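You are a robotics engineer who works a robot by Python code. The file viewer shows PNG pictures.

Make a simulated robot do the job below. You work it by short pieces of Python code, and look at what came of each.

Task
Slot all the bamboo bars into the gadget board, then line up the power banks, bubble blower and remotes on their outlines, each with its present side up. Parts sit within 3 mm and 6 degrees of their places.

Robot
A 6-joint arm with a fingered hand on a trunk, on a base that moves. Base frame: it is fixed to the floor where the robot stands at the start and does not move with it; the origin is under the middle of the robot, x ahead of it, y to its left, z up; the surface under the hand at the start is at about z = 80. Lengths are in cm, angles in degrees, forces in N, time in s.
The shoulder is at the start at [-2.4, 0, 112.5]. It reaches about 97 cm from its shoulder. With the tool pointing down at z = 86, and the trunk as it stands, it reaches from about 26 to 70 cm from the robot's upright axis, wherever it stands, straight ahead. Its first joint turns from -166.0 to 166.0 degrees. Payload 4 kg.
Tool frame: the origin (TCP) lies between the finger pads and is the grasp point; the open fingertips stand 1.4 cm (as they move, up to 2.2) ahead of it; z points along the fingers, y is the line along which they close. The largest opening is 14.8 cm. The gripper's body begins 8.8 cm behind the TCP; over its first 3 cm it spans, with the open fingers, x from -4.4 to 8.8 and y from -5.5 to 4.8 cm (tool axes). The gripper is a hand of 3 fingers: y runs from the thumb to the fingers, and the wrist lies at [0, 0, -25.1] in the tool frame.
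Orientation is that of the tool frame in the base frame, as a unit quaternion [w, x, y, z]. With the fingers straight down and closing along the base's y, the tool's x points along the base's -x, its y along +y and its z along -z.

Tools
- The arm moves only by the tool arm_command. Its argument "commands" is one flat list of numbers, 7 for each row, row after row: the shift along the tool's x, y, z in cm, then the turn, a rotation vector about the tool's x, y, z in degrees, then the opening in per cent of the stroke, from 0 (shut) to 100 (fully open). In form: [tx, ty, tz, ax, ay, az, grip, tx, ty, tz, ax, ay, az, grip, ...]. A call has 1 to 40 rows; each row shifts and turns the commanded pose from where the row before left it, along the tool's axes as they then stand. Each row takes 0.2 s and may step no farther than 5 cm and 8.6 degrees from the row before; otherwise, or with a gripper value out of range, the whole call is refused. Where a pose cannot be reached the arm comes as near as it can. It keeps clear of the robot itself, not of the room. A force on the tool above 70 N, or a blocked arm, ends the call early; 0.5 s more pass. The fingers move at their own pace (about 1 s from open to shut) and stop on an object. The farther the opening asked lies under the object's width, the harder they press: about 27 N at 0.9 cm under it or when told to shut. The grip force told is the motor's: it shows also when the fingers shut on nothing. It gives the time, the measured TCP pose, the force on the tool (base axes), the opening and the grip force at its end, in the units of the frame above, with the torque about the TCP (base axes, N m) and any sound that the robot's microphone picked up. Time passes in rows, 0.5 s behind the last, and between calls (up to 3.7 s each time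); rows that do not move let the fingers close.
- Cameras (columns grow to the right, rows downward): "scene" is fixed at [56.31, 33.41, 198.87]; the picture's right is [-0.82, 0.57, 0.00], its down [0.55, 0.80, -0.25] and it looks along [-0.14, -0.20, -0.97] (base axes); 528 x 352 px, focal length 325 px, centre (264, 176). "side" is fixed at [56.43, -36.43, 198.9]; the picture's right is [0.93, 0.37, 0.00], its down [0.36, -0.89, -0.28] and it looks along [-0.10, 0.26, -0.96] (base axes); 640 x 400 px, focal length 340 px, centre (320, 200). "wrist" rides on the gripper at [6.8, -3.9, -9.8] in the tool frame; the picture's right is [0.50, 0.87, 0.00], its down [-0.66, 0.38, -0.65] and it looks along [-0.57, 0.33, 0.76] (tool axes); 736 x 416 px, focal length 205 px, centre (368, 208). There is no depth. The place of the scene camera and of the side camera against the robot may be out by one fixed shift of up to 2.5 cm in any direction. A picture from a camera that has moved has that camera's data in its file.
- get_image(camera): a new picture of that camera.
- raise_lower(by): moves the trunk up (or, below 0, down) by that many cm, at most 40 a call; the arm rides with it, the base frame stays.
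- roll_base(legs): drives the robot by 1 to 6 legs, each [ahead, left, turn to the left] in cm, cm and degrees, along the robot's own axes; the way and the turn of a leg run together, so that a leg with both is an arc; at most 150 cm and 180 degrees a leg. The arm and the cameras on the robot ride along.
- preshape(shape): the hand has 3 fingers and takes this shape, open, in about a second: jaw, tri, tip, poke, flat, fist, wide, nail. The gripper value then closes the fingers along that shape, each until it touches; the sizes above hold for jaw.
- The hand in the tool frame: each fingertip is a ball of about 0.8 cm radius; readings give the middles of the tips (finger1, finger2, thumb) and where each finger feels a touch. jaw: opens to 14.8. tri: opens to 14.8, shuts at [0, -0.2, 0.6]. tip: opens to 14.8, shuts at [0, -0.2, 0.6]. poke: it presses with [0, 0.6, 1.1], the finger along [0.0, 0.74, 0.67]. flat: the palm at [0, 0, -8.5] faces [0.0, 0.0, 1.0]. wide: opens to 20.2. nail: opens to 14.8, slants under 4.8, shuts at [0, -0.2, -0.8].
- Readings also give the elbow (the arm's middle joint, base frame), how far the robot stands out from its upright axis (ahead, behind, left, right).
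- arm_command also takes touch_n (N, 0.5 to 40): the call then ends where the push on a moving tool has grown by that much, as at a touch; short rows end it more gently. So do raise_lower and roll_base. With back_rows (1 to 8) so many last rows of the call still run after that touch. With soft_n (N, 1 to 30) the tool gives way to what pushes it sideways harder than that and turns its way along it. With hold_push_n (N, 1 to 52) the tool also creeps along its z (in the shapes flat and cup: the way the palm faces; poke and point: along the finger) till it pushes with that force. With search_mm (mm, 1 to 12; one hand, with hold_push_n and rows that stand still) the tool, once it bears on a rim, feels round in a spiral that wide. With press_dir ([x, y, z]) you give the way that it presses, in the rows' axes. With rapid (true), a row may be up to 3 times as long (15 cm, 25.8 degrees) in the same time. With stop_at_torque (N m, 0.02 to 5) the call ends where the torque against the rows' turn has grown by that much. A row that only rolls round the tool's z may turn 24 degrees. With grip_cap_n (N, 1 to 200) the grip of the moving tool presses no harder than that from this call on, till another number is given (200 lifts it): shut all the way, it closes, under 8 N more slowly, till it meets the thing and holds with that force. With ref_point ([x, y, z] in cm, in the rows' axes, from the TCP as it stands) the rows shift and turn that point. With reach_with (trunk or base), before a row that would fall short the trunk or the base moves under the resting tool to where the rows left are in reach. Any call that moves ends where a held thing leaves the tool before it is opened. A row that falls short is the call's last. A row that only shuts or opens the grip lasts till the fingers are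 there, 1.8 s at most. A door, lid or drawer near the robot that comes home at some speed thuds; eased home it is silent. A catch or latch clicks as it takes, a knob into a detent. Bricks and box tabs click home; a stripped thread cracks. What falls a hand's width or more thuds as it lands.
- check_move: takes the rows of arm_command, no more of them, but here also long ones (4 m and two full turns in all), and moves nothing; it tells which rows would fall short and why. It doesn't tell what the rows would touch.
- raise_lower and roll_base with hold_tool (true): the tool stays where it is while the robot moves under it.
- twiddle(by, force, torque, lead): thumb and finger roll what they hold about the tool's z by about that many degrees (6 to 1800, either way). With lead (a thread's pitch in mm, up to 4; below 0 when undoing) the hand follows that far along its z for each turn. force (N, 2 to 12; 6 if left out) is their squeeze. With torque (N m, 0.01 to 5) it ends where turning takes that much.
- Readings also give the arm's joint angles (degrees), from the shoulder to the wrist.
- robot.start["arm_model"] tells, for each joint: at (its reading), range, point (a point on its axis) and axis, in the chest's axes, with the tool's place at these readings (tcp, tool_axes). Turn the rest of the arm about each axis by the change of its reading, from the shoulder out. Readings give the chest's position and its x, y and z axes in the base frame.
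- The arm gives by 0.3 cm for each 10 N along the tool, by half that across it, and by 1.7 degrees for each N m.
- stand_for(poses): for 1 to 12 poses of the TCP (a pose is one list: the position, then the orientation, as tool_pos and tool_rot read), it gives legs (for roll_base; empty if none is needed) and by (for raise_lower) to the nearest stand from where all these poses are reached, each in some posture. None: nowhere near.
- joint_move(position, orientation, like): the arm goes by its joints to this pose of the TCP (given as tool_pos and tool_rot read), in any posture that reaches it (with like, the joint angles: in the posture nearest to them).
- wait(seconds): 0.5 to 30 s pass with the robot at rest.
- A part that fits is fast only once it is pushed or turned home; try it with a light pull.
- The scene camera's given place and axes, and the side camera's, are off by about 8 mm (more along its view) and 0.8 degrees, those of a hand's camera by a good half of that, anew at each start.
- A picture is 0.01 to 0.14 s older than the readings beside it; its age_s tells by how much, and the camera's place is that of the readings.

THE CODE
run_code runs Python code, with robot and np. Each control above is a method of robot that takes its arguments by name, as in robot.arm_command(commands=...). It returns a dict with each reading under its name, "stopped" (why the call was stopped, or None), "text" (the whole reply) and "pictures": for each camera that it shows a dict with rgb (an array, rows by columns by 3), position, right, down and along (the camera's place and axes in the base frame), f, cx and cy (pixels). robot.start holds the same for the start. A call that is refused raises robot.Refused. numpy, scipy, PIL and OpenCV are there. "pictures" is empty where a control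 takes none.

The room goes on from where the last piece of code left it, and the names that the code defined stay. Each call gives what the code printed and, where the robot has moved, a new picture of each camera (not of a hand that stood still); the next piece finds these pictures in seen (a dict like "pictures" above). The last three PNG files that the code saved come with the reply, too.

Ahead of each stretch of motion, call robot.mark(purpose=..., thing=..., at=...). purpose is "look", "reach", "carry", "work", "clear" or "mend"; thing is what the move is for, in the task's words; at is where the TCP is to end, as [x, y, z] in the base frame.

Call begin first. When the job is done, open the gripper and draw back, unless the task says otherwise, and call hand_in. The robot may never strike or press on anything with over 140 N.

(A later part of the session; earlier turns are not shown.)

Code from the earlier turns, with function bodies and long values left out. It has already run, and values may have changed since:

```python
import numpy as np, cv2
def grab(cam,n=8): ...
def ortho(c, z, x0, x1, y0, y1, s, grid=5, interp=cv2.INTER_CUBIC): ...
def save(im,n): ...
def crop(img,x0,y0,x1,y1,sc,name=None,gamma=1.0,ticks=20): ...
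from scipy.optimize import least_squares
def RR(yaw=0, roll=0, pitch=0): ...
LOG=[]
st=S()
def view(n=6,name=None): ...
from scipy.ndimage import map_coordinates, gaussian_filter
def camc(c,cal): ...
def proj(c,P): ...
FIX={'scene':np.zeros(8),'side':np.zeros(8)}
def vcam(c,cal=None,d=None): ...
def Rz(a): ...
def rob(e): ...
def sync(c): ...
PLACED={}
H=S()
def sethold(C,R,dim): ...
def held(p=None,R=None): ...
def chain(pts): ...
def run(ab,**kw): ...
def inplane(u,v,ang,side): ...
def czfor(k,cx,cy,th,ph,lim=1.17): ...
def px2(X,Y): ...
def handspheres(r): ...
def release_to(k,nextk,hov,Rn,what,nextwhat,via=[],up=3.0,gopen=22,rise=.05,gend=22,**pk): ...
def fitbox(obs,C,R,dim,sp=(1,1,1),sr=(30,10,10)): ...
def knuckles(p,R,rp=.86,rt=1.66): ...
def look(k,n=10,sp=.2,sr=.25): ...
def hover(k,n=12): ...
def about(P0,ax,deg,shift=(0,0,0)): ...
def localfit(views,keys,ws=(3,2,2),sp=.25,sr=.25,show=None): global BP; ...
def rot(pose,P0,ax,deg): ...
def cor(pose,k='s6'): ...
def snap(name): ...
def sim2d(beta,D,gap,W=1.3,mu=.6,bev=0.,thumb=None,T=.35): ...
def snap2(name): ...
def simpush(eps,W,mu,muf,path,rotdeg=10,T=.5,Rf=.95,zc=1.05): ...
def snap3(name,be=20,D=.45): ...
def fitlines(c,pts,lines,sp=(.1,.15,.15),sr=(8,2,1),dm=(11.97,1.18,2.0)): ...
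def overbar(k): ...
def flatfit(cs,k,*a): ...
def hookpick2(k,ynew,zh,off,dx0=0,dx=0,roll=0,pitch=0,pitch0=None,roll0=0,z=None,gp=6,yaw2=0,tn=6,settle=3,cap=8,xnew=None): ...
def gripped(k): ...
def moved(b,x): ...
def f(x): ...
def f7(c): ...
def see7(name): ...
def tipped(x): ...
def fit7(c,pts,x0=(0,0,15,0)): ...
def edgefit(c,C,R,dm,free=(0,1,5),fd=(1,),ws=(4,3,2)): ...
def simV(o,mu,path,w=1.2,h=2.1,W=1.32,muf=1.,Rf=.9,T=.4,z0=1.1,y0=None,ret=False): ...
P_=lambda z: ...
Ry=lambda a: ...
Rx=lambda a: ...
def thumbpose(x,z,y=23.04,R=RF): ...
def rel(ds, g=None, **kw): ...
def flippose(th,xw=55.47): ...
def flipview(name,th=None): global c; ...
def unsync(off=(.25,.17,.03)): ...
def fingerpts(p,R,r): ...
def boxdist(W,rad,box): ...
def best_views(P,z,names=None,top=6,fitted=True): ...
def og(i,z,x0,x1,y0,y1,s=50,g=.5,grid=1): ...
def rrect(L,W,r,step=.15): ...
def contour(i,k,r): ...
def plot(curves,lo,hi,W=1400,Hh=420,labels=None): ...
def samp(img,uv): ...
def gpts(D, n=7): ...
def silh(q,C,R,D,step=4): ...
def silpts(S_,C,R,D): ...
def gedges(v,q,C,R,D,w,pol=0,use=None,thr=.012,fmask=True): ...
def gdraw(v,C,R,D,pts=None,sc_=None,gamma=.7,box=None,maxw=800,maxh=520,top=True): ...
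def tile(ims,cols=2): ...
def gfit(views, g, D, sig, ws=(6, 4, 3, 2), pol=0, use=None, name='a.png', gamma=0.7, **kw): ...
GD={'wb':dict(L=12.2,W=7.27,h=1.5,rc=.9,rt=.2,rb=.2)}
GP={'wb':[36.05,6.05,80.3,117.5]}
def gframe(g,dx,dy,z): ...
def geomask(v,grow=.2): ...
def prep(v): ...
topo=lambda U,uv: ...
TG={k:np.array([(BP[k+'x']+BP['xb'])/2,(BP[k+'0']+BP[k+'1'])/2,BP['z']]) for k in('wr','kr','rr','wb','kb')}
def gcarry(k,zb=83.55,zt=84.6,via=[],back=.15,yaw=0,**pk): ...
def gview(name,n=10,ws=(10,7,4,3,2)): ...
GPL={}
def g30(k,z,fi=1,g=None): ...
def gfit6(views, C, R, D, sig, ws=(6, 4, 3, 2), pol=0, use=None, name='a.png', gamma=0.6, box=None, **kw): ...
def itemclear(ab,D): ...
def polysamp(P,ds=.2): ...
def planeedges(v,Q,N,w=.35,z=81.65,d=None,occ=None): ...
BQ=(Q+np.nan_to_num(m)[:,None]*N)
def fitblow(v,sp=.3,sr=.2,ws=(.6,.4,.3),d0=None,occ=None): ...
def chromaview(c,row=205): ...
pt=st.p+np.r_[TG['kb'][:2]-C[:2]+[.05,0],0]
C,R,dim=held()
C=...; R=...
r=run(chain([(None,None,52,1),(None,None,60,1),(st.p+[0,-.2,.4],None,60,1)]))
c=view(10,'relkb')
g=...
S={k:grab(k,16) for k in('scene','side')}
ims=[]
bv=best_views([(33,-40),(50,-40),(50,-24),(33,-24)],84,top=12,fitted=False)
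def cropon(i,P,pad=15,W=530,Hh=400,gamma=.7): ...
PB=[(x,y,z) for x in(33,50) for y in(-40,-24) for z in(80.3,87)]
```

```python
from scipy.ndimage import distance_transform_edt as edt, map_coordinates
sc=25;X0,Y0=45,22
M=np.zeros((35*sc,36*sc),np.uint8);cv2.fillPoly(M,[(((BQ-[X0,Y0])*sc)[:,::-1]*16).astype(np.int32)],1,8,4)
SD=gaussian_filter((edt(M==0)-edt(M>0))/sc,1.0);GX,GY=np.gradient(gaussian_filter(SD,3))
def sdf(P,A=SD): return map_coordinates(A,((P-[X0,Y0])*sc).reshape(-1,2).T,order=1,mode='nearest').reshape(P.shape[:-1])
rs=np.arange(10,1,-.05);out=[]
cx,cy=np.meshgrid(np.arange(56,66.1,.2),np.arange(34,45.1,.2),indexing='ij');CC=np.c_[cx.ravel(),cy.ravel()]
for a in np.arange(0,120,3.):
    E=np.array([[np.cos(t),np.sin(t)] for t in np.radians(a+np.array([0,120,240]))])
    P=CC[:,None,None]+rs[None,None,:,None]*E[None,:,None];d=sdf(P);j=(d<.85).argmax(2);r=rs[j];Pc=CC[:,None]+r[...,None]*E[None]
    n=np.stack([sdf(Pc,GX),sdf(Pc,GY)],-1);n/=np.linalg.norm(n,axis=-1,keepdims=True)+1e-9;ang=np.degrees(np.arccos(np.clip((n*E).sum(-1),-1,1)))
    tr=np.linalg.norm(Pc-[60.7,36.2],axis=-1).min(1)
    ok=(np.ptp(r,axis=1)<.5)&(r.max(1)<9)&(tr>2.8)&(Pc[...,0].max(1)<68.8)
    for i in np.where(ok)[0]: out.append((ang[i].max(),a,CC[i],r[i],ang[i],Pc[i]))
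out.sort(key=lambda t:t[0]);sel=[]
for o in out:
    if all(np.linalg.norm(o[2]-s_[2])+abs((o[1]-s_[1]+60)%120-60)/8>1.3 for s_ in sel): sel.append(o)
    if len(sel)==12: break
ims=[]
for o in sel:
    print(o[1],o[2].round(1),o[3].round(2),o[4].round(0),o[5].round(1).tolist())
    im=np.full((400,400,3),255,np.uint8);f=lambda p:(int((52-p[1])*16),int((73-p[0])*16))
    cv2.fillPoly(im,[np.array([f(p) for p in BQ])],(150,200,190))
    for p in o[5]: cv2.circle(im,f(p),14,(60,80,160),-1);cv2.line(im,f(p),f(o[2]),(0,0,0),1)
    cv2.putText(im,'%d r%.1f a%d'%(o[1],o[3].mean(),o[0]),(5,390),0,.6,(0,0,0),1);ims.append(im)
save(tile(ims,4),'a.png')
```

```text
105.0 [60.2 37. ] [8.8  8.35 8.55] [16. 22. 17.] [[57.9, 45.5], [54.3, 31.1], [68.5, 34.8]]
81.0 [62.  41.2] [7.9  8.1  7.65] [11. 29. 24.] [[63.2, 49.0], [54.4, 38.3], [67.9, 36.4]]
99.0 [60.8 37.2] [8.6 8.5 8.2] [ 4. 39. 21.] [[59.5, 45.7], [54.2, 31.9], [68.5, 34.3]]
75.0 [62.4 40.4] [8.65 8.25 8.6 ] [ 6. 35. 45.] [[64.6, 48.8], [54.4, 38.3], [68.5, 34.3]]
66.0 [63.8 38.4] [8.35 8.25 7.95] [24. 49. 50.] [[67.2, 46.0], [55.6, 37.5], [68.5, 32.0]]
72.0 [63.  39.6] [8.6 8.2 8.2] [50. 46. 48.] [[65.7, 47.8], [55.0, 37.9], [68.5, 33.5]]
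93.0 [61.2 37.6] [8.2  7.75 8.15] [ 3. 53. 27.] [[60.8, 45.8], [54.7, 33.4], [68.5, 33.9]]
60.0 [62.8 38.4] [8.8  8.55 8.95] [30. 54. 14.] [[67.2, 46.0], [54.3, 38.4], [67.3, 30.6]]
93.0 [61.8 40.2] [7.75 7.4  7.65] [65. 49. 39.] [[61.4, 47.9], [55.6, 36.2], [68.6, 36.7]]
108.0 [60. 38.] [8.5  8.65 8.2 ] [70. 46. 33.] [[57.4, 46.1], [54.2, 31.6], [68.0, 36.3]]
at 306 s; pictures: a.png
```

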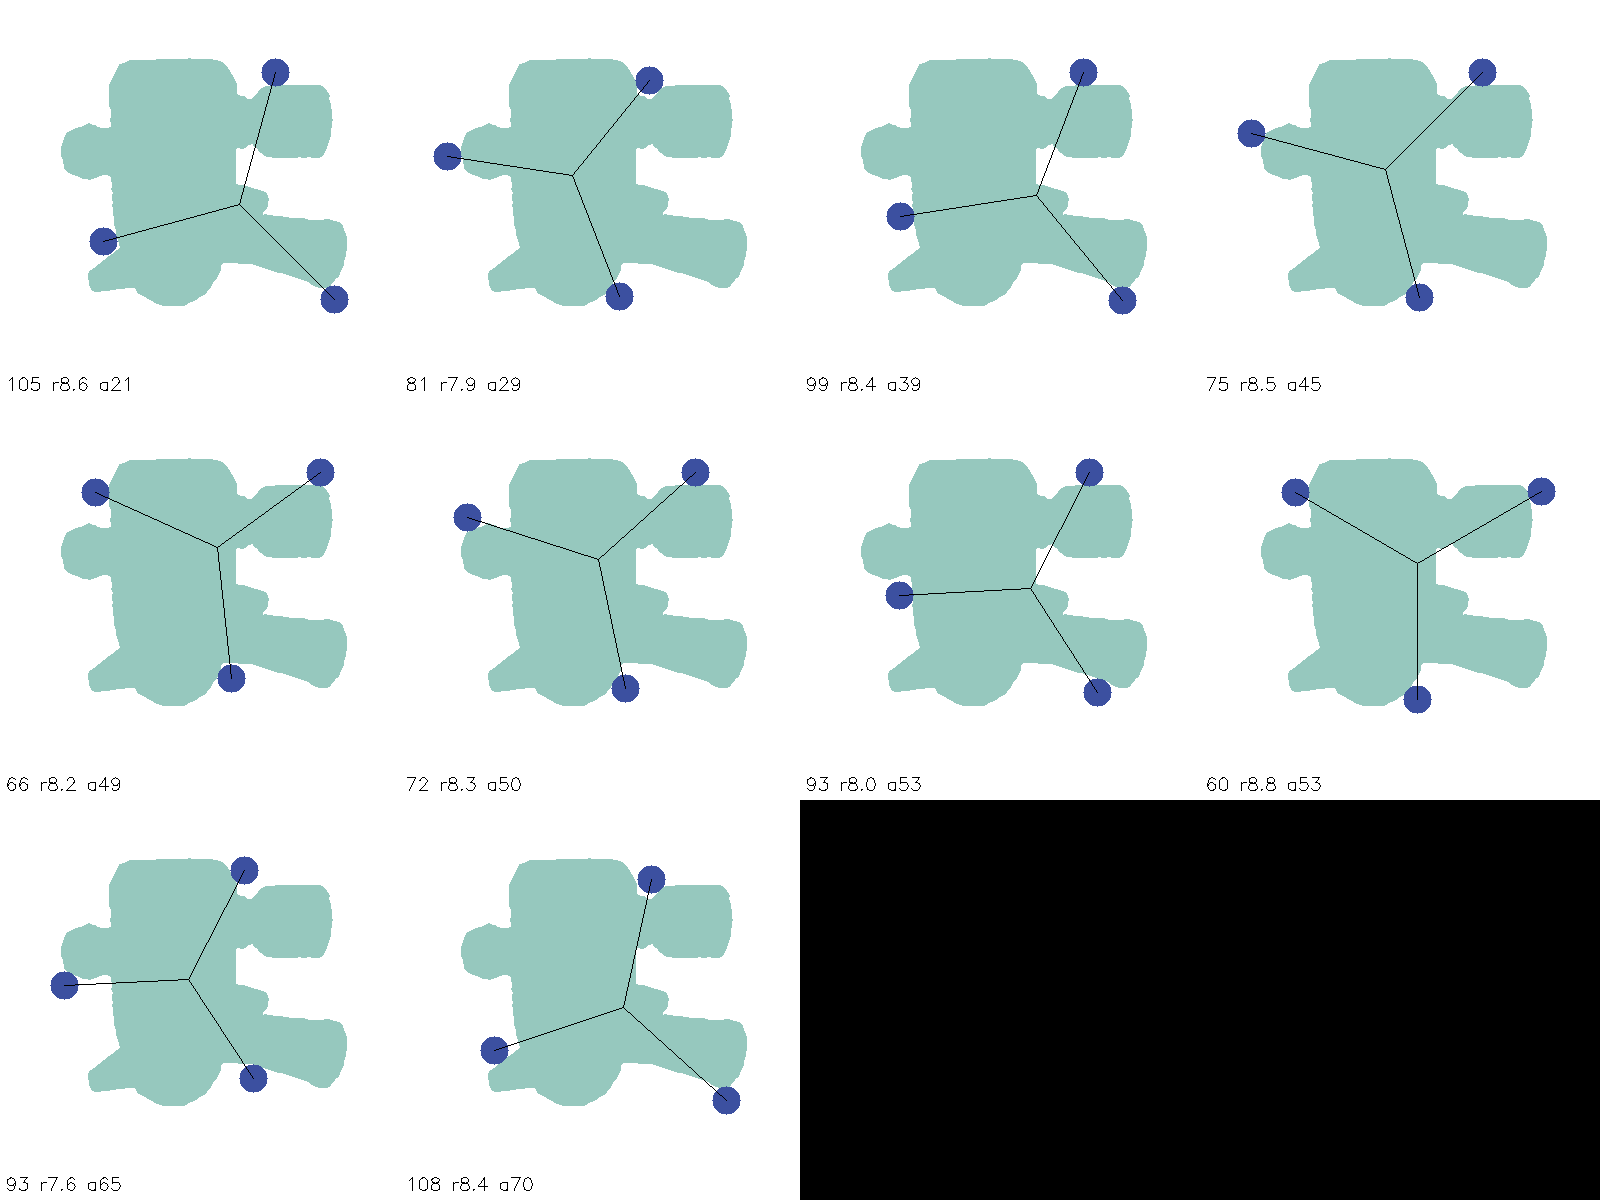

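```python
an=np.linspace(0,2*np.pi,36,endpoint=False);ca,sa=np.cos(an),np.sin(an)
def ringu(u,r,v=0,e=1): return np.c_[np.full(36,u),v+r*ca,e*r*sa]
def ringv(u,v,ru,rw,t=0): return np.c_[u+ru*ca*np.cos(t),v-ru*ca*np.sin(t),rw*sa]
def sph(c,r): return np.concatenate([ringu(c[0]+r*np.cos(t),r*np.sin(t),c[1]) for t in np.linspace(.05,np.pi-.05,17)])
def bparts(m):
    P={}
    P['body']=np.concatenate([ringu(u,r*m['kb'],v,m['e']) for u,r,v in[(-2.8,3.85,0),(-5,3.88,0),(-7.5,3.87,0),(-9.8,3.68,.03),(-11.85,3.28,.08),(-12.9,2.95,.12),(-14.2,2.25,.17),(-14.9,1.6,.2),(-15.3,.9,.2),(-15.45,.2,.2)]])
    P['ring']=np.concatenate([ringu(u,r*m['kr'],0,m['er']) for u,r in[(-2.85,3.95),(-1.5,3.98),(-.45,3.35),(0,2.8)]])
    P['ball']=sph((m['ub'],m['vb']),m['rb'])
    P['bottle']=np.concatenate([ringv(m['uo'],v,r,r) for v,r in[(-4.9,1.4),(-5.7,2.2),(m['vo']+.3,2.2),(m['vo'],1.95)]])
    P['handle']=np.concatenate([ringv(u+m['uh'],v+(m['vh'] if v<-9 else 0),ru,ru*m['eh'],np.radians(10)) for u,v,ru in[(-11.1,-3.5,1.45),(-11.3,-5.2,1.5),(-11.95,-9.2,1.9),(-12.1,-10,2.15),(-12.17,-10.5,1.9)]])
    P['fin']=np.array([[u,v,w] for u,v in[(-11.85,3.3),(-14.2,2.4),(-14.5,5.1),(-14,5.45),(-13.4,5.4)] for w in(-.45,.45)])
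    P['trigger']=np.array([[u,v,w] for u,v in[(-7.8,-3.9),(-9.7,-3.9),(-9.5,-5.9),(-9,-6.1),(-8.3,-6)] for w in(-.6,.6)])
    return P
BM=dict(kb=1,e=1,kr=1,er=1,ub=-5.8,vb=5.42,rb=1.72,uo=-3.9,vo=-9.75,uh=0,vh=0,eh=.85)
def bR(yaw,roll,pitch): return Rz(yaw)@Ry(pitch)@Rx(roll)
def bhull(q,C,R,U):
    Pw=C+U@R.T;uv=proj(q,Pw).astype(np.float32);return cv2.convexHull(uv,returnPoints=False).ravel(),uv
def bdraw(v,C,R,m,q=None,maxw=800,maxh=520,gamma=.7,pts=None,box=None,parts=None):
    q=vcam(v) if q is None else q;P=bparts(m);hs={k:(lambda t:t[1][t[0]])(bhull(q,C,R,U)) for k,U in P.items() if ((C+U@R.T-q['position'])@q['along']).min()>.8 and (parts is None or k in parts)}
    al=np.concatenate(list(hs.values()));Hh,W=v['rgb'].shape[:2]
    if box is None: lo=np.maximum(al.min(0)-8,0).astype(int);hi=np.minimum(al.max(0)+8,[W,Hh]).astype(int);box=(lo[0],lo[1],hi[0],hi[1])
    s_=min(12,maxw/(box[2]-box[0]),maxh/(box[3]-box[1]));im=crop(v['rgb'],*box,s_,gamma=gamma);f=lambda uv:((uv-box[:2])*s_*16-8).astype(np.int32)
    for k,h in hs.items(): cv2.polylines(im,[f(h)],True,(255,0,255) if k in('body','handle','fin','trigger') else (0,0,255),1,cv2.LINE_AA,4)
    if pts is not None:
        for p_ in pts: cv2.circle(im,tuple(f(p_).tolist()),24,(255,255,0),-1,cv2.LINE_AA,4)
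    return im
Cb=np.array([48.7,-33.0,84.5]);Rb=bR(-25.5,13,0)
QS={k:camc(S[k],FIX[k]) for k in S}
print([(i,LOG[i].get('d'),LOG[i].get('fitted')) for i in(0,102,104,45)])
save(tile([bdraw(S[k],Cb,Rb,BM,QS[k],530,480) for k in S]+[bdraw(LOG[i],Cb,Rb,BM,None,530,480) for i in(0,102,104,45)],3),'a.png')
```

```text
[(0, array([ 0.00202503, -0.02070411,  0.00835397,  0.06034698, -0.04611504,
       -0.03927342]), True), (102, array([-0.04101929, -0.19088457, -0.1463031 ,  0.11707184, -0.00398946,
        0.02156725]), True), (104, array([-0.00675456,  0.02096516,  0.28363136,  0.05900896, -0.08641728,
        0.03815051]), True), (45, array([-0.22943191, -0.10726955, -0.00401295, -0.04268539, -0.01217822,
       -0.01665781]), True)]
at 306 s; pictures: a.png
```

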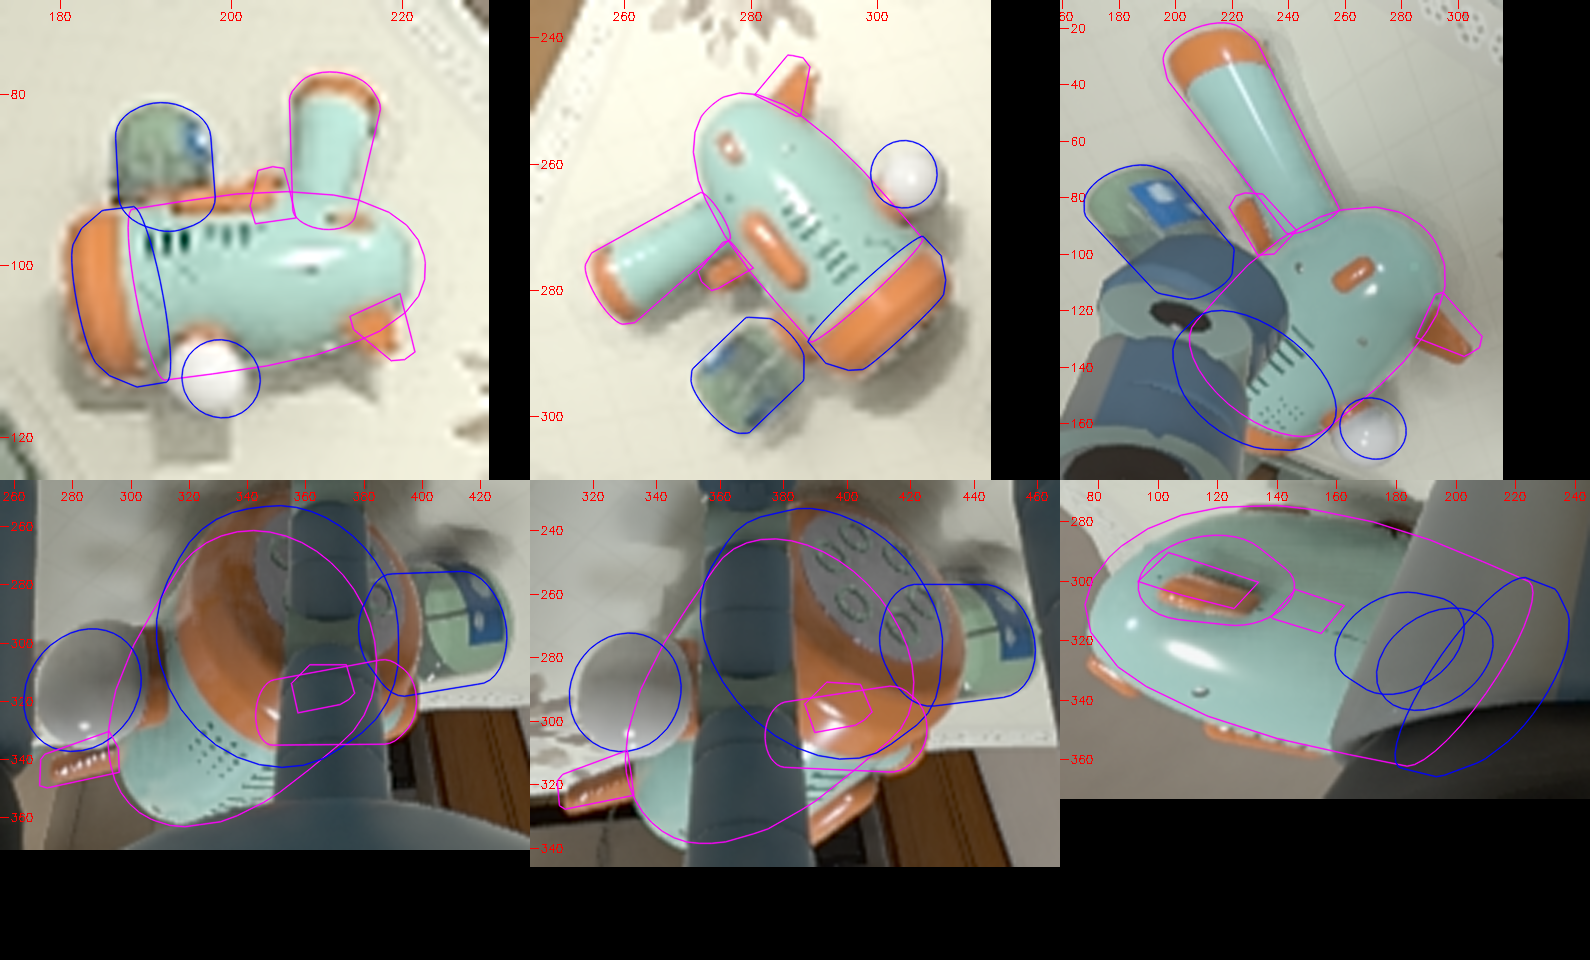

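```python
def bsil(pf,P,step,skip=('fin','trigger'),always=('ball',)):
    # pf: model points -> 2D; gives outer silhouette samples as (part,i,j,t,normal)
    H_={};out=[]
    for k,U in P.items():
        uv=pf(U)
        if uv is None: continue
        uv=uv.astype(np.float32);h=cv2.convexHull(uv,returnPoints=False).ravel();H_[k]=(h,uv)
    for k,(h,uv) in H_.items():
        if k in skip: continue
        Pp=uv[h];L=np.linalg.norm(np.roll(Pp,-1,0)-Pp,axis=1);cum=np.r_[0,np.cumsum(L)];cen=Pp.mean(0)
        for s_ in np.arange(0,cum[-1],step):
            a=min(np.searchsorted(cum,s_,'right')-1,len(h)-1);t=(s_-cum[a])/max(L[a],1e-6);b=(a+1)%len(h);p=Pp[a]*(1-t)+Pp[b]*t
            d=(Pp[b]-Pp[a])/max(L[a],1e-6);n=np.array([d[1],-d[0]]);n*=np.sign(n@(p-cen))
            if k not in always and any(cv2.pointPolygonTest(o[1][o[0]],(float(p[0]),float(p[1])),True)>-step*.9 for kk,o in H_.items() if kk!=k): continue
            out.append((k,h[a],h[b],t,n))
    return out
def bpos(P,S_,pf):
    U={k:pf(P[k]) for k in set(s_[0] for s_ in S_)};return np.array([U[k][i]*(1-t)+U[k][j]*t for k,i,j,t,n in S_]).reshape(-1,2)
def bedges(v,uv,n,w,thr=.012):
    if 'lg' not in v: v['lg']=gaussian_filter(np.log(np.asarray(v['rgb'],float)+10),(.6,.6,0))
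    if 'ch' not in v: lg=v['lg'];v['ch']=np.stack([lg.mean(2)*.6,(lg[...,0]-lg[...,1])*1.5,(lg[...,2]-lg[...,1])*1.5],2)
    Hh,W=v['lg'].shape[:2];ts=np.arange(-w,w+.01,.25);tn=np.stack([-n[:,1],n[:,0]],1)
    G=sum(samp(v['ch'],uv[:,None]+(ts[None,:,None]+.5)*n[:,None]+o*tn[:,None])-samp(v['ch'],uv[:,None]+(ts[None,:,None]-.5)*n[:,None]+o*tn[:,None]) for o in(-1,0,1))/3
    M=np.linalg.norm(G,axis=2);j=(M*np.exp(-.5*(ts/(w*1.2))**2)).argmax(1);i=np.arange(len(j));ok=(j>0)&(j<len(ts)-1)&(M[i,j]>thr)&((uv>w+2)&(uv<[W-2-w,Hh-2-w])).all(1)
    if W==736:
        fm=v['gm'] if 'gm' in v else v.setdefault('gm',geomask(v))
        for o in(-w,0,w):
            p=np.clip(uv+o*n,0,[735,415]).astype(int);ok&=~fm[p[:,1],p[:,0]]
    return ok,uv+ts[j][:,None]*n
def bfit(views,b,sig,ws=(5,4,3,2),outline=True,wts=None,name='a.png',skip=('fin','trigger'),gamma=.7,cols=3):
    keys=list(sig);x0=np.array([b[k] for k in keys],float);x=x0.copy();sg=np.array([sig[k] for k in keys]);wts=wts or [1]*len(views)
    un=lambda x:dict(b,**dict(zip(keys,x)))
    def pfv(d,q):
        C=np.array([d['x'],d['y'],d['z']]);R=bR(d['yaw'],d['roll'],d['pitch'])
        def f(U):
            Pw=C+U@R.T
            return proj(q,Pw) if ((Pw-q['position'])@q['along']).min()>.3 else None
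        return f
    pfo=lambda d:(lambda U:(U@bR(d['tyaw'],d['roll'],d['pitch']).T)[:,:2]+[d['tx'],d['ty']])
    for w in ws:
        d=un(x);P=bparts(d);obs=[]
        for v,q in views:
            small=v['rgb'].shape[1]!=736;S_=bsil(pfv(d,q),P,1.5 if small else 3,skip);uv=bpos(P,S_,pfv(d,q));n=np.array([s_[4] for s_ in S_]);ok,m=bedges(v,uv,n,w*(.5 if small else 1))
            obs.append(([s_ for s_,o in zip(S_,ok) if o],m[ok],n[ok]))
        So=bsil(pfo(d),P,.3,('fin','trigger'),()) if outline else []
        def res(x):
            d=un(x);P=bparts(d);r=[np.sum((bpos(P,S_,pfv(d,q))-m)*n,1) for (v,q),(S_,m,n) in zip(views,obs)]
            return r+([sdf(bpos(P,So,pfo(d)))] if outline else [])
        x=least_squares(lambda x:np.r_[np.concatenate([rob(e/s_)*w_ for e,s_,w_ in zip(res(x),[.7]*len(views)+[.08],wts+[1])]),(x-x0)/sg],x,x_scale=np.minimum(sg,.1),max_nfev=15).x
    d=un(x);r=res(x);print('  n',[len(e) for e in r],'med',[round(float(np.median(np.abs(e))),2) for e in r if len(e)],'\n ',{k:round(float(d[k]),2) for k in keys})
    if name:
        C=np.array([d['x'],d['y'],d['z']]);R=bR(d['yaw'],d['roll'],d['pitch']);n_=len(views)+outline;mw,mh=(1400,900) if n_==1 else (1600//min(cols,n_),480 if n_>cols else 800)
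        ims=[bdraw(v,C,R,d,q,mw,mh,pts=o[1],gamma=gamma) for (v,q),o in zip(views,obs)]
        if outline:
            im=np.full((480,500,3),255,np.uint8);f=lambda p:(np.c_[(49.5-p[:,1]),(71.5-p[:,0])]*24*16).astype(np.int32);cv2.fillPoly(im,[f(BQ)],(200,200,200),cv2.LINE_AA,4)
            for k,U in bparts(d).items(): cv2.polylines(im,[f(cv2.convexHull(pfo(d)(U).astype(np.float32))[:,0])],True,(0,0,255),1,cv2.LINE_AA,4)
            ims.append(im)
        save(tile(ims,min(cols,n_)),name)
    return d
B0=dict(BM,x=48.9,y=-33.2,z=84.2,yaw=-26.5,roll=13,pitch=4,tx=69.15,ty=41.18,tyaw=0)
VW=[(S['side'],QS['side']),(S['scene'],QS['scene'])]+[(LOG[i],vcam(LOG[i])) for i in(0,102,104,45,122)]
B1=bfit(VW,B0,dict(x=.5,y=.5,z=.5,yaw=3,roll=4,pitch=4,tx=.3,ty=.3,tyaw=2,kb=.03,e=.08,kr=.03,er=.03,ub=.3,vb=.3,rb=.1,uo=.3,vo=.3,uh=.3,vh=.3,eh=.15),wts=[1,.5,1,1,1,1,.7],cols=4)
```

```text
n [138, 93, 126, 61, 50, 38, 14, 232] med [0.27, 0.25, 0.37, 0.57, 0.53, 0.46, 0.71, 0.07] 
  {'x': 48.88, 'y': -33.41, 'z': 84.36, 'yaw': -27.18, 'roll': 15.01, 'pitch': 1.85, 'tx': 69.23, 'ty': 41.14, 'tyaw': 0.36, 'kb': 1.02, 'e': 1.03, 'kr': 1.01, 'er': 0.98, 'ub': -5.76, 'vb': 5.46, 'rb': 1.75, 'uo': -3.81, 'vo': -9.6, 'uh': 0.05, 'vh': -0.11, 'eh': 0.65}
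at 306 s; pictures: a.png
```

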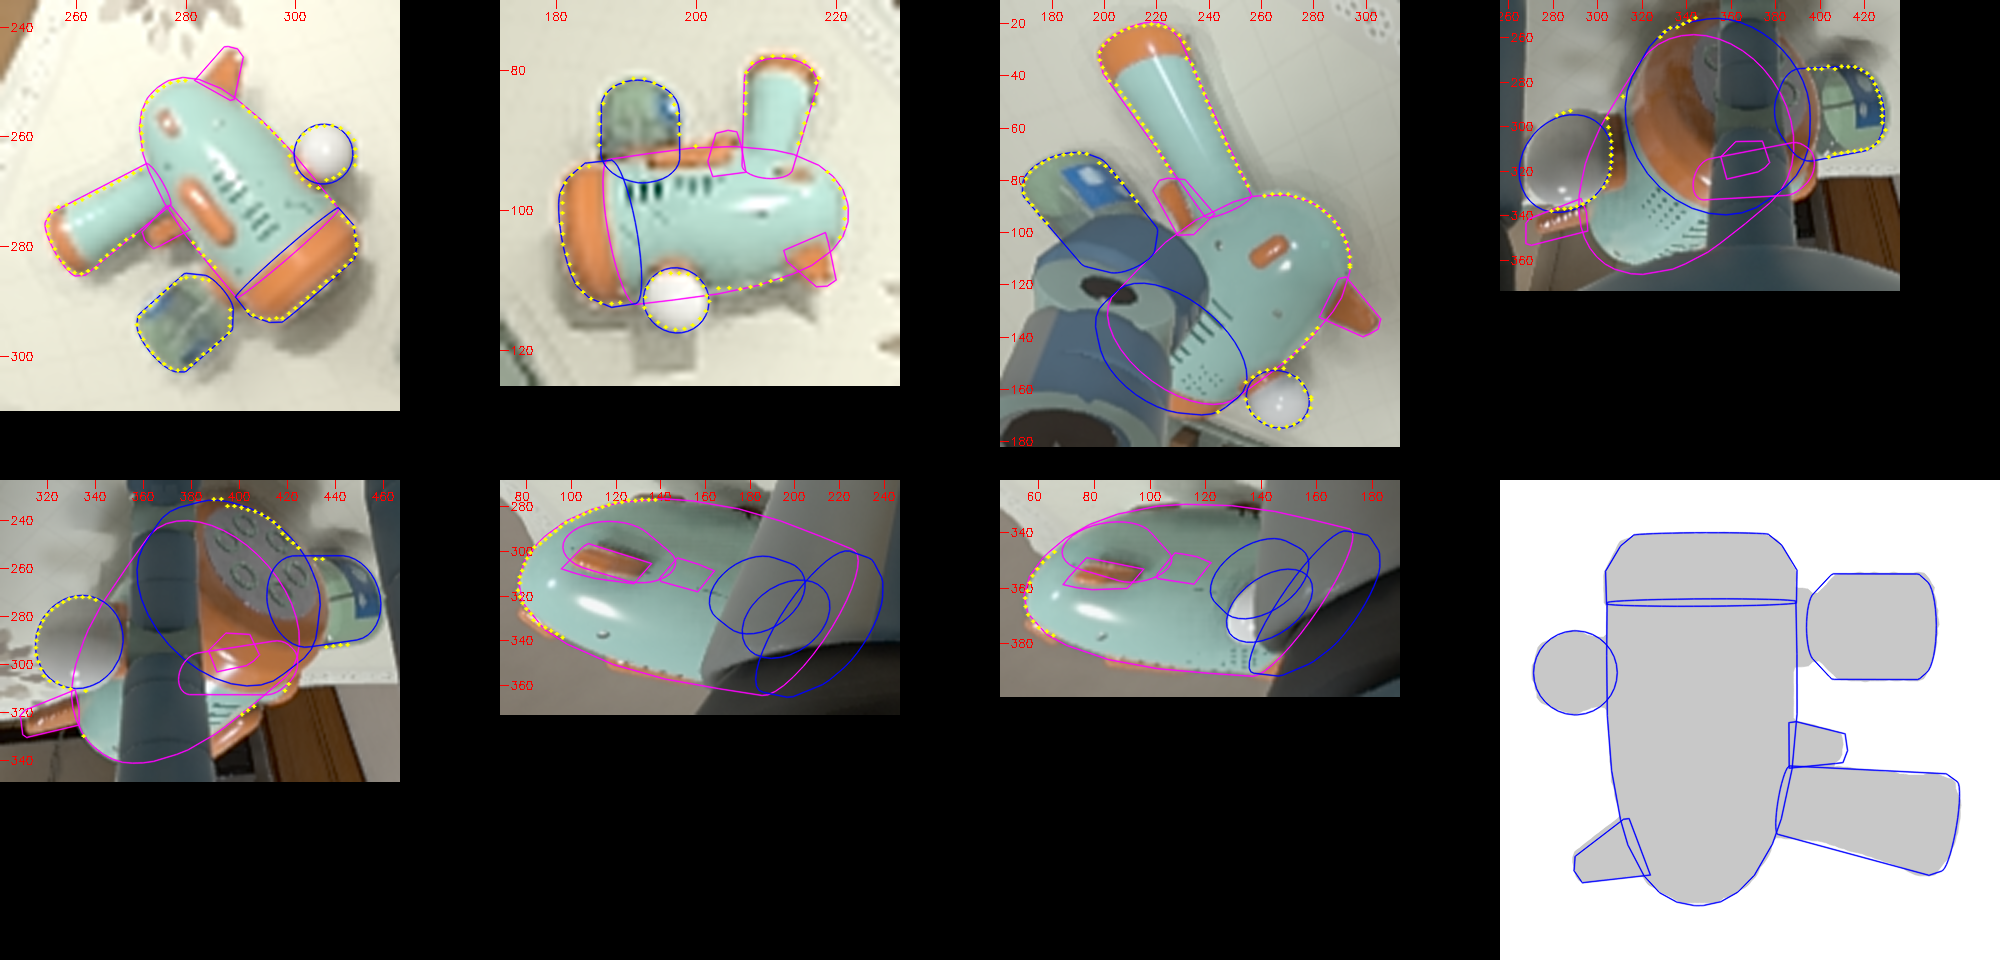

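```python
from scipy.spatial import ConvexHull
def bsdf(d,C,R):
    P=bparts(d);P['neck']=np.concatenate([ringv(d['uo'],v,1.6,1.6) for v in(-3.5,-4.6)]);P['collar']=np.concatenate([ringv(d['ub'],v,1.5,1.5) for v in(3.5,4.6)])
    EQ={k:np.unique(ConvexHull(C+U@R.T).equations.round(4),axis=0) for k,U in P.items()};names=list(EQ)
    def f(X):
        D=[];N=[]
        for k in names: s_=X@EQ[k][:,:3].T+EQ[k][:,3];j=s_.argmax(1);D.append(s_[np.arange(len(X)),j]);N.append(EQ[k][j,:3])
        return np.array(D).T,np.array(N).transpose(1,0,2)
    return f,names
Ct=np.array([B1['tx'],B1['ty'],B1['z']+1.35]);Rtg=bR(B1['tyaw'],B1['roll'],B1['pitch']);fb,nm=bsdf(B1,Ct,Rtg)
# voxel grids for speed
gx,gy,gz=np.arange(50,73,.15),np.arange(27,53,.15),np.arange(81,95,.15);GG=np.stack(np.meshgrid(gx,gy,gz,indexing='ij'),-1).reshape(-1,3)
VD=np.zeros(len(GG),np.float32);VT=VD.copy()
for i in range(0,len(GG),40000): D_,_=fb(GG[i:i+40000]);VD[i:i+40000]=D_.min(1);VT[i:i+40000]=D_[:,nm.index('trigger')]
VD=VD.reshape(len(gx),len(gy),len(gz));VT=VT.reshape(VD.shape)
def vd(X,A=VD): return map_coordinates(A,((X-[50,27,81])/.15).reshape(-1,3).T,order=1,mode='nearest').reshape(X.shape[:-1])
rs=np.arange(8.2,5,-.1);FP=np.array([[f[0] for f in fingerpts(np.zeros(3),np.eye(3),r)] for r in rs]);FR=fingerpts(np.zeros(3),np.eye(3),6)[0][1]
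out=[]
for tilt in(0,8,15):
  for psi in np.arange(-100,20,3.):
    R=Rx(tilt)@RR(psi);F=FP@R.T
    for z in(84.8,85.3,85.8,86.3):
      for x in np.arange(59.6,64,.25):
        ys=np.arange(36,42.6,.25);P=F[None]+np.c_[np.full(len(ys),x),ys,np.full(len(ys),z)][:,None,None,None]
        d0=(vd(P[:,0])-FR).min((1,2));m=d0>.15
        if not m.any(): continue
        d=vd(P[m])-FR;dm=d.min(3);j=(dm<-.1).argmax(1);r=rs[j]
        for k in np.where((np.ptp(r,axis=1)<=.61)&(j.min(1)>0))[0]:
            link=[d[k,j[k,f],f].argmin() for f in range(3)];Pc=np.array([P[m][k,j[k,f],f,link[f]] for f in range(3)])
            n=np.stack([vd(Pc+e*.2)-vd(Pc-e*.2) for e in np.eye(3)],1);n/=np.linalg.norm(n,axis=1,keepdims=True)
            E=np.array([[np.cos(a),np.sin(a),0] for a in np.radians([30,150,270])])@R.T;ang=np.degrees(np.arccos((n*E).sum(1)))
            out.append(dict(tilt=tilt,psi=psi,p=np.array([x,ys[m][k],z]),r=r[k],link=link,nz=n[:,2],ang=ang,d0=d0[m][k],Pc=Pc,tr=min((vd(P[m][k,j[k,f],f],VT)-FR).min() for f in range(3))))
print(len(out))
score=lambda o:o['ang'].max()*.6+o['ang'].mean()*.4+60*np.clip(o['nz'],0,None).sum()+2*max(o['link'])+25*np.ptp(o['r'])-25*min(o['d0'],.5)+(100 if o['tr']<1 else 0)
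out.sort(key=score)
for t in(0,8,15):
    for o in [o for o in out if o['tilt']==t][:6]: print(round(score(o)),t,o['psi'],o['p'].round(2),'r',o['r'].round(1),'link',np.array(o['link']),'nz',o['nz'].round(2),'ang',o['ang'].round(0),'d0 %.2f'%o['d0'],o['Pc'].round(1).tolist())
```

```text
109
100 0 -52.0 [61.35 39.   86.3 ] r [6.6 6.9 7.2] link [0 2 0] nz [-0.09  0.    0.68] ang [ 6. 51. 56.] d0 0.38 [[60.4, 45.8, 85.6], [68.0, 36.3, 85.9], [55.5, 34.4, 85.6]]
104 0 -52.0 [61.1 38.5 85.8] r [7.1 7.6 7.4] link [3 0 0] nz [-0.07  0.22  0.56] ang [ 5. 25. 53.] d0 0.19 [[60.1, 45.8, 85.6], [68.4, 35.6, 85.1], [55.1, 33.8, 85.1]]
105 0 -52.0 [61.1 39.  86.3] r [6.6 7.1 6.9] link [0 3 0] nz [-0.1   0.09  0.66] ang [ 6. 59. 56.] d0 0.41 [[60.2, 45.8, 85.6], [67.9, 36.2, 86.1], [55.5, 34.6, 85.6]]
105 0 -49.0 [61.1  38.75 86.3 ] r [6.9 7.2 7.2] link [0 3 0] nz [-0.1   0.07  0.76] ang [ 9. 43. 60.] d0 0.36 [[59.7, 45.7, 85.6], [68.2, 36.3, 86.1], [55.5, 33.9, 85.6]]
107 0 -49.0 [61.35 38.75 86.3 ] r [6.9 7.  7.5] link [0 0 0] nz [-0.1  -0.01  0.78] ang [ 8. 41. 61.] d0 0.21 [[60.0, 45.7, 85.6], [68.2, 36.4, 85.6], [55.5, 33.7, 85.6]]
113 0 -46.0 [60.85 38.5  86.3 ] r [7.1 7.4 7.2] link [1 3 0] nz [-0.01  0.07  0.8 ] ang [ 4. 43. 63.] d0 0.20 [[59.1, 45.6, 85.7], [68.2, 36.4, 86.1], [55.5, 33.3, 85.6]]
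87 8 -55.0 [61.1  38.25 85.8 ] r [7.4 7.8 7.4] link [5 0 0] nz [0.2  0.12 0.2 ] ang [ 4. 25. 49.] d0 0.16 [[60.4, 45.8, 87.1], [68.4, 35.0, 84.6], [54.9, 34.0, 84.5]]
91 8 -55.0 [61.6  39.75 86.3 ] r [7.3 7.4 7.5] link [5 1 0] nz [ 0.1  -0.1   0.25] ang [67. 34. 50.] d0 0.19 [[60.9, 47.2, 87.5], [68.5, 36.6, 85.3], [55.3, 35.5, 85.0]]
99 8 -82.0 [63.35 38.5  86.3 ] r [7.7 7.7 7.4] link [3 0 0] nz [0.31 0.37 0.08] ang [24. 52. 16.] d0 0.16 [[66.3, 45.8, 87.1], [68.2, 32.4, 84.7], [55.8, 37.6, 85.4]]
99 8 -52.0 [61.1  38.25 86.3 ] r [7.3 7.6 7.6] link [0 0 0] nz [0.18 0.23 0.48] ang [ 4. 24. 55.] d0 0.22 [[60.1, 45.7, 86.6], [68.4, 35.5, 85.2], [54.9, 33.6, 84.9]]
104 8 -55.0 [61.1  38.25 86.3 ] r [7.3 7.7 7.1] link [0 0 0] nz [0.18 0.26 0.46] ang [ 2. 28. 52.] d0 0.28 [[60.4, 45.8, 86.6], [68.3, 35.0, 85.1], [55.1, 34.2, 85.0]]
105 8 -52.0 [61.1 38.5 86.3] r [7.  7.6 7.5] link [0 0 0] nz [0.16 0.23 0.45] ang [ 4. 36. 55.] d0 0.25 [[60.1, 45.7, 86.6], [68.4, 35.7, 85.2], [55.0, 33.9, 84.9]]
85 15 -55.0 [61.6 39.5 86.3] r [7.3 7.2 7.7] link [0 0 1] nz [ 0.09 -0.17  0.09] ang [73. 34. 50.] d0 0.18 [[60.9, 46.9, 87.5], [68.3, 36.7, 84.8], [55.1, 35.3, 84.6]]
90 15 -55.0 [61.1 38.  86.3] r [7.4 7.8 7.4] link [0 0 0] nz [0.34 0.18 0.2 ] ang [ 5. 27. 50.] d0 0.19 [[60.4, 45.5, 87.5], [68.4, 34.9, 84.7], [54.9, 34.0, 84.5]]
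91 15 -55.0 [61.35 38.25 86.3 ] r [7.1 7.6 7.7] link [0 0 0] nz [0.34 0.15 0.17] ang [ 5. 26. 50.] d0 0.17 [[60.7, 45.5, 87.5], [68.4, 35.2, 84.7], [54.9, 34.1, 84.4]]
91 15 -55.0 [61.6  39.75 86.3 ] r [7.1 7.5 7.6] link [0 3 2] nz [ 0.07 -0.1   0.18] ang [72. 34. 49.] d0 0.22 [[61.0, 47.0, 87.5], [68.6, 36.6, 85.3], [55.2, 35.5, 84.8]]
95 15 -82.0 [63.6  38.25 86.3 ] r [7.8 7.6 7.7] link [2 0 0] nz [0.44 0.15 0.18] ang [25. 52. 19.] d0 0.18 [[66.6, 45.5, 87.9], [68.4, 32.5, 84.0], [55.8, 37.4, 85.3]]
96 15 -55.0 [61.1  37.75 86.3 ] r [7.6 7.8 7.5] link [2 0 0] nz [0.38 0.2  0.22] ang [ 8. 27. 50.] d0 0.21 [[60.4, 45.4, 88.0], [68.4, 34.7, 84.7], [54.8, 33.7, 84.4]]
at 306 s; pictures: none, as the robot has not moved
```

```python
def fingerw(r):
    if r<=8.2: return np.array([f[0] for f in fingerpts(np.zeros(3),np.eye(3),r)])
    F=fingerw(8.2);a=np.arcsin((r-4.2)/9.94)-np.arcsin(4/9.94);out=[]
    for f,az in zip(F,np.radians([30,150,270])):
        e=np.array([np.cos(az),np.sin(az),0]);u=f@e-4.2;w=f[:,2]+8.5
        out.append(np.outer(4.2+u*np.cos(a)+w*np.sin(a),e)+np.outer(-8.5-u*np.sin(a)+w*np.cos(a),[0,0,1]))
    return np.array(out)
rs=np.arange(9.4,5,-.1);FP=np.array([fingerw(r) for r in rs]);out=[]
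for tilt,pit in[(t,p_) for t in(0,5,10,15) for p_ in(0,4)]:
  for psi in np.arange(-84,-54,2.):
    R=Ry(pit)@Rx(tilt)@RR(psi);F=FP@R.T
    for z in(85.2,85.5,85.8,86.1,86.4,86.7):
      for x in np.arange(61,63.6,.2):
        ys=np.arange(39.4,42.3,.2);P=F[None]+np.c_[np.full(len(ys),x),ys,np.full(len(ys),z)][:,None,None,None]
        d0=(vd(P[:,0])-FR).min((1,2));m=d0>.15
        if not m.any(): continue
        d=vd(P[m])-FR;dm=d.min(3);j=(dm<-.1).argmax(1);r=rs[j]
        for k in np.where((np.ptp(r,axis=1)<=.41)&(j.min(1)>0)&(r.max(1)<8.5))[0]:
            link=[d[k,j[k,f],f].argmin() for f in range(3)];Pc=np.array([P[m][k,j[k,f],f,link[f]] for f in range(3)])
            n=np.stack([vd(Pc+e*.2)-vd(Pc-e*.2) for e in np.eye(3)],1);n/=np.linalg.norm(n,axis=1,keepdims=True)
            E=np.array([[np.cos(a),np.sin(a),0] for a in np.radians([30,150,270])])@R.T;ang=np.degrees(np.arccos((n*E).sum(1)))
            out.append(dict(tilt=(tilt,pit),psi=psi,p=np.array([x,ys[m][k],z]),r=r[k],link=link,nz=n[:,2],n=n,ang=ang,d0=d0[m][k],Pc=Pc,tr=9))
print(len(out));out.sort(key=score)
for t in sorted(set(o['tilt'] for o in out)):
    for o in [o for o in out if o['tilt']==t][:3]: print(round(score(o)),t,o['psi'],o['p'].round(2),'r',o['r'].round(1),'link',np.array(o['link']),'nz',o['nz'].round(2),'ang',o['ang'].round(0),'d0 %.2f'%o['d0'],o['Pc'].round(1).tolist())
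```

```text
914
88 (0, 0) -60.0 [62.8 41.4 86.7] r [7.4 7.7 7.8] link [12  4  4] nz [0.34 0.14 0.15] ang [25. 11. 32.] d0 1.01 [[62.8, 48.9, 88.3], [69.6, 37.5, 86.7], [55.9, 37.4, 86.7]]
91 (0, 0) -60.0 [63.  41.4 86.7] r [7.6 7.5 7.9] link [12  1  6] nz [0.34 0.08 0.2 ] ang [23. 10. 38.] d0 0.92 [[63.0, 49.0, 88.3], [69.7, 37.5, 86.1], [56.1, 37.4, 87.1]]
92 (0, 0) -70.0 [61.4 41.4 86.7] r [7.7 7.7 7.7] link [12  0  4] nz [0.34 0.34 0.14] ang [33. 25. 27.] d0 0.91 [[62.7, 48.9, 88.3], [67.5, 36.3, 86.0], [54.0, 38.7, 86.7]]
78 (0, 4) -58.0 [63.  41.4 86.7] r [7.5 7.6 7.6] link [12  3  1] nz [0.34 0.06 0.12] ang [24. 13. 38.] d0 1.01 [[62.8, 48.9, 88.3], [69.9, 37.7, 86.0], [56.4, 37.3, 86.6]]
82 (0, 4) -60.0 [63.  41.4 86.7] r [7.6 7.6 7.8] link [12  3  3] nz [0.34 0.06 0.18] ang [21. 11. 37.] d0 1.02 [[63.1, 49.0, 88.3], [69.7, 37.5, 86.1], [56.1, 37.4, 87.0]]
92 (0, 4) -62.0 [62.8 41.4 86.7] r [7.7 7.7 7.9] link [13  3  4] nz [0.46 0.05 0.23] ang [29. 11. 33.] d0 1.00 [[63.2, 48.9, 88.5], [69.5, 37.2, 86.1], [55.7, 37.6, 87.2]]
49 (5, 0) -62.0 [62.4 41.2 86.7] r [7.5 7.8 7.5] link [6 2 2] nz [ 0.17  0.04 -0.02] ang [20. 27. 32.] d0 0.98 [[62.7, 48.8, 87.8], [69.2, 37.0, 86.0], [55.6, 37.6, 86.0]]
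51 (5, 0) -64.0 [62.4 41.2 86.7] r [7.7 7.7 7.7] link [7 2 4] nz [0.22 0.03 0.06] ang [18. 25. 34.] d0 1.01 [[62.9, 48.9, 88.0], [68.9, 36.8, 86.0], [55.3, 37.8, 86.4]]
53 (5, 0) -62.0 [62.6 41.2 86.7] r [7.6 7.7 7.7] link [7 2 4] nz [0.23 0.05 0.05] ang [18. 24. 32.] d0 1.04 [[62.9, 48.9, 87.9], [69.3, 37.1, 86.0], [55.6, 37.5, 86.4]]
51 (5, 4) -62.0 [62.8 41.2 86.7] r [7.7 7.6 7.7] link [7 4 2] nz [0.21 0.01 0.09] ang [11. 20. 32.] d0 1.08 [[63.2, 49.0, 87.9], [69.4, 37.1, 85.9], [55.8, 37.5, 86.5]]
51 (5, 4) -60.0 [62.8 41.2 86.7] r [7.6 7.7 7.6] link [7 4 2] nz [0.23 0.01 0.06] ang [17. 11. 35.] d0 1.04 [[62.9, 48.9, 87.9], [69.6, 37.3, 85.9], [56.0, 37.3, 86.5]]
61 (5, 4) -62.0 [62.4 41.2 86.7] r [7.6 7.9 7.5] link [7 5 1] nz [0.22 0.07 0.03] ang [20. 28. 32.] d0 0.91 [[62.8, 48.9, 87.9], [69.2, 37.0, 86.1], [55.5, 37.6, 86.3]]
46 (10, 0) -62.0 [62.6 41.  86.7] r [7.8 7.6 7.5] link [4 1 0] nz [ 0.3  -0.05  0.05] ang [18. 26. 10.] d0 1.11 [[62.9, 48.8, 88.1], [69.2, 37.0, 85.4], [55.8, 37.6, 85.3]]
49 (10, 0) -62.0 [62.6 41.2 86.7] r [7.6 7.8 7.7] link [4 4 3] nz [ 0.28  0.05 -0.06] ang [18. 24. 32.] d0 1.02 [[62.9, 48.9, 88.1], [69.3, 37.0, 86.0], [55.6, 37.6, 85.9]]
50 (10, 0) -62.0 [62.4 41.  86.7] r [7.7 7.7 7.3] link [4 1 2] nz [ 0.29 -0.05 -0.11] ang [22. 27. 27.] d0 1.01 [[62.7, 48.7, 88.1], [69.1, 37.0, 85.4], [55.7, 37.6, 85.7]]
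41 (10, 4) -60.0 [62.8 41.2 86.7] r [7.6 7.7 7.7] link [4 3 0] nz [ 0.28 -0.07  0.19] ang [16. 10. 13.] d0 1.00 [[62.9, 48.9, 88.1], [69.6, 37.3, 85.4], [55.9, 37.4, 85.8]]
46 (10, 4) -62.0 [62.8 41.2 86.7] r [7.6 7.7 7.8] link [4 3 3] nz [ 0.26 -0.08  0.04] ang [11. 15. 33.] d0 1.09 [[63.2, 48.9, 88.0], [69.4, 37.1, 85.3], [55.7, 37.5, 86.4]]
48 (10, 4) -62.0 [62.6 41.2 86.7] r [7.6 7.8 7.7] link [4 4 3] nz [ 0.27 -0.03  0.04] ang [16. 25. 33.] d0 0.98 [[63.0, 48.9, 88.0], [69.3, 37.0, 85.5], [55.6, 37.6, 86.4]]
39 (15, 0) -62.0 [62.6 41.  86.7] r [7.6 7.7 7.6] link [2 2 1] nz [ 0.41 -0.12 -0.13] ang [20. 24.  1.] d0 1.08 [[62.9, 48.6, 88.4], [69.3, 37.1, 85.3], [55.7, 37.6, 85.2]]
51 (15, 0) -62.0 [62.4 41.  86.4] r [7.7 7.8 7.4] link [3 4 3] nz [ 0.36 -0.09 -0.08] ang [22. 27.  8.] d0 0.88 [[62.7, 48.7, 88.3], [69.1, 36.9, 85.3], [55.7, 37.6, 85.3]]
52 (15, 0) -62.0 [62.8 41.  86.7] r [7.7 7.5 7.8] link [2 2 1] nz [ 0.43 -0.1   0.08] ang [15. 18. 25.] d0 1.09 [[63.1, 48.7, 88.4], [69.3, 37.1, 85.3], [55.7, 37.5, 85.2]]
47 (15, 4) -68.0 [62.  41.  86.7] r [7.8 7.7 7.8] link [2 2 2] nz [ 0.4  -0.07 -0.02] ang [17. 25. 33.] d0 0.82 [[63.2, 48.7, 88.3], [68.1, 36.4, 84.7], [54.5, 38.2, 86.1]]
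47 (15, 4) -62.0 [63.  41.  86.7] r [7.7 7.4 7.8] link [2 2 2] nz [ 0.42 -0.16  0.01] ang [11. 17. 22.] d0 1.15 [[63.4, 48.7, 88.4], [69.4, 37.2, 84.9], [55.9, 37.5, 85.9]]
49 (15, 4) -62.0 [62.8 41.  86.7] r [7.7 7.5 7.7] link [2 2 2] nz [ 0.42 -0.17 -0.07] ang [14. 24. 30.] d0 1.18 [[63.2, 48.7, 88.4], [69.2, 37.1, 84.8], [55.8, 37.5, 85.9]]
at 306 s; pictures: none, as the robot has not moved
```

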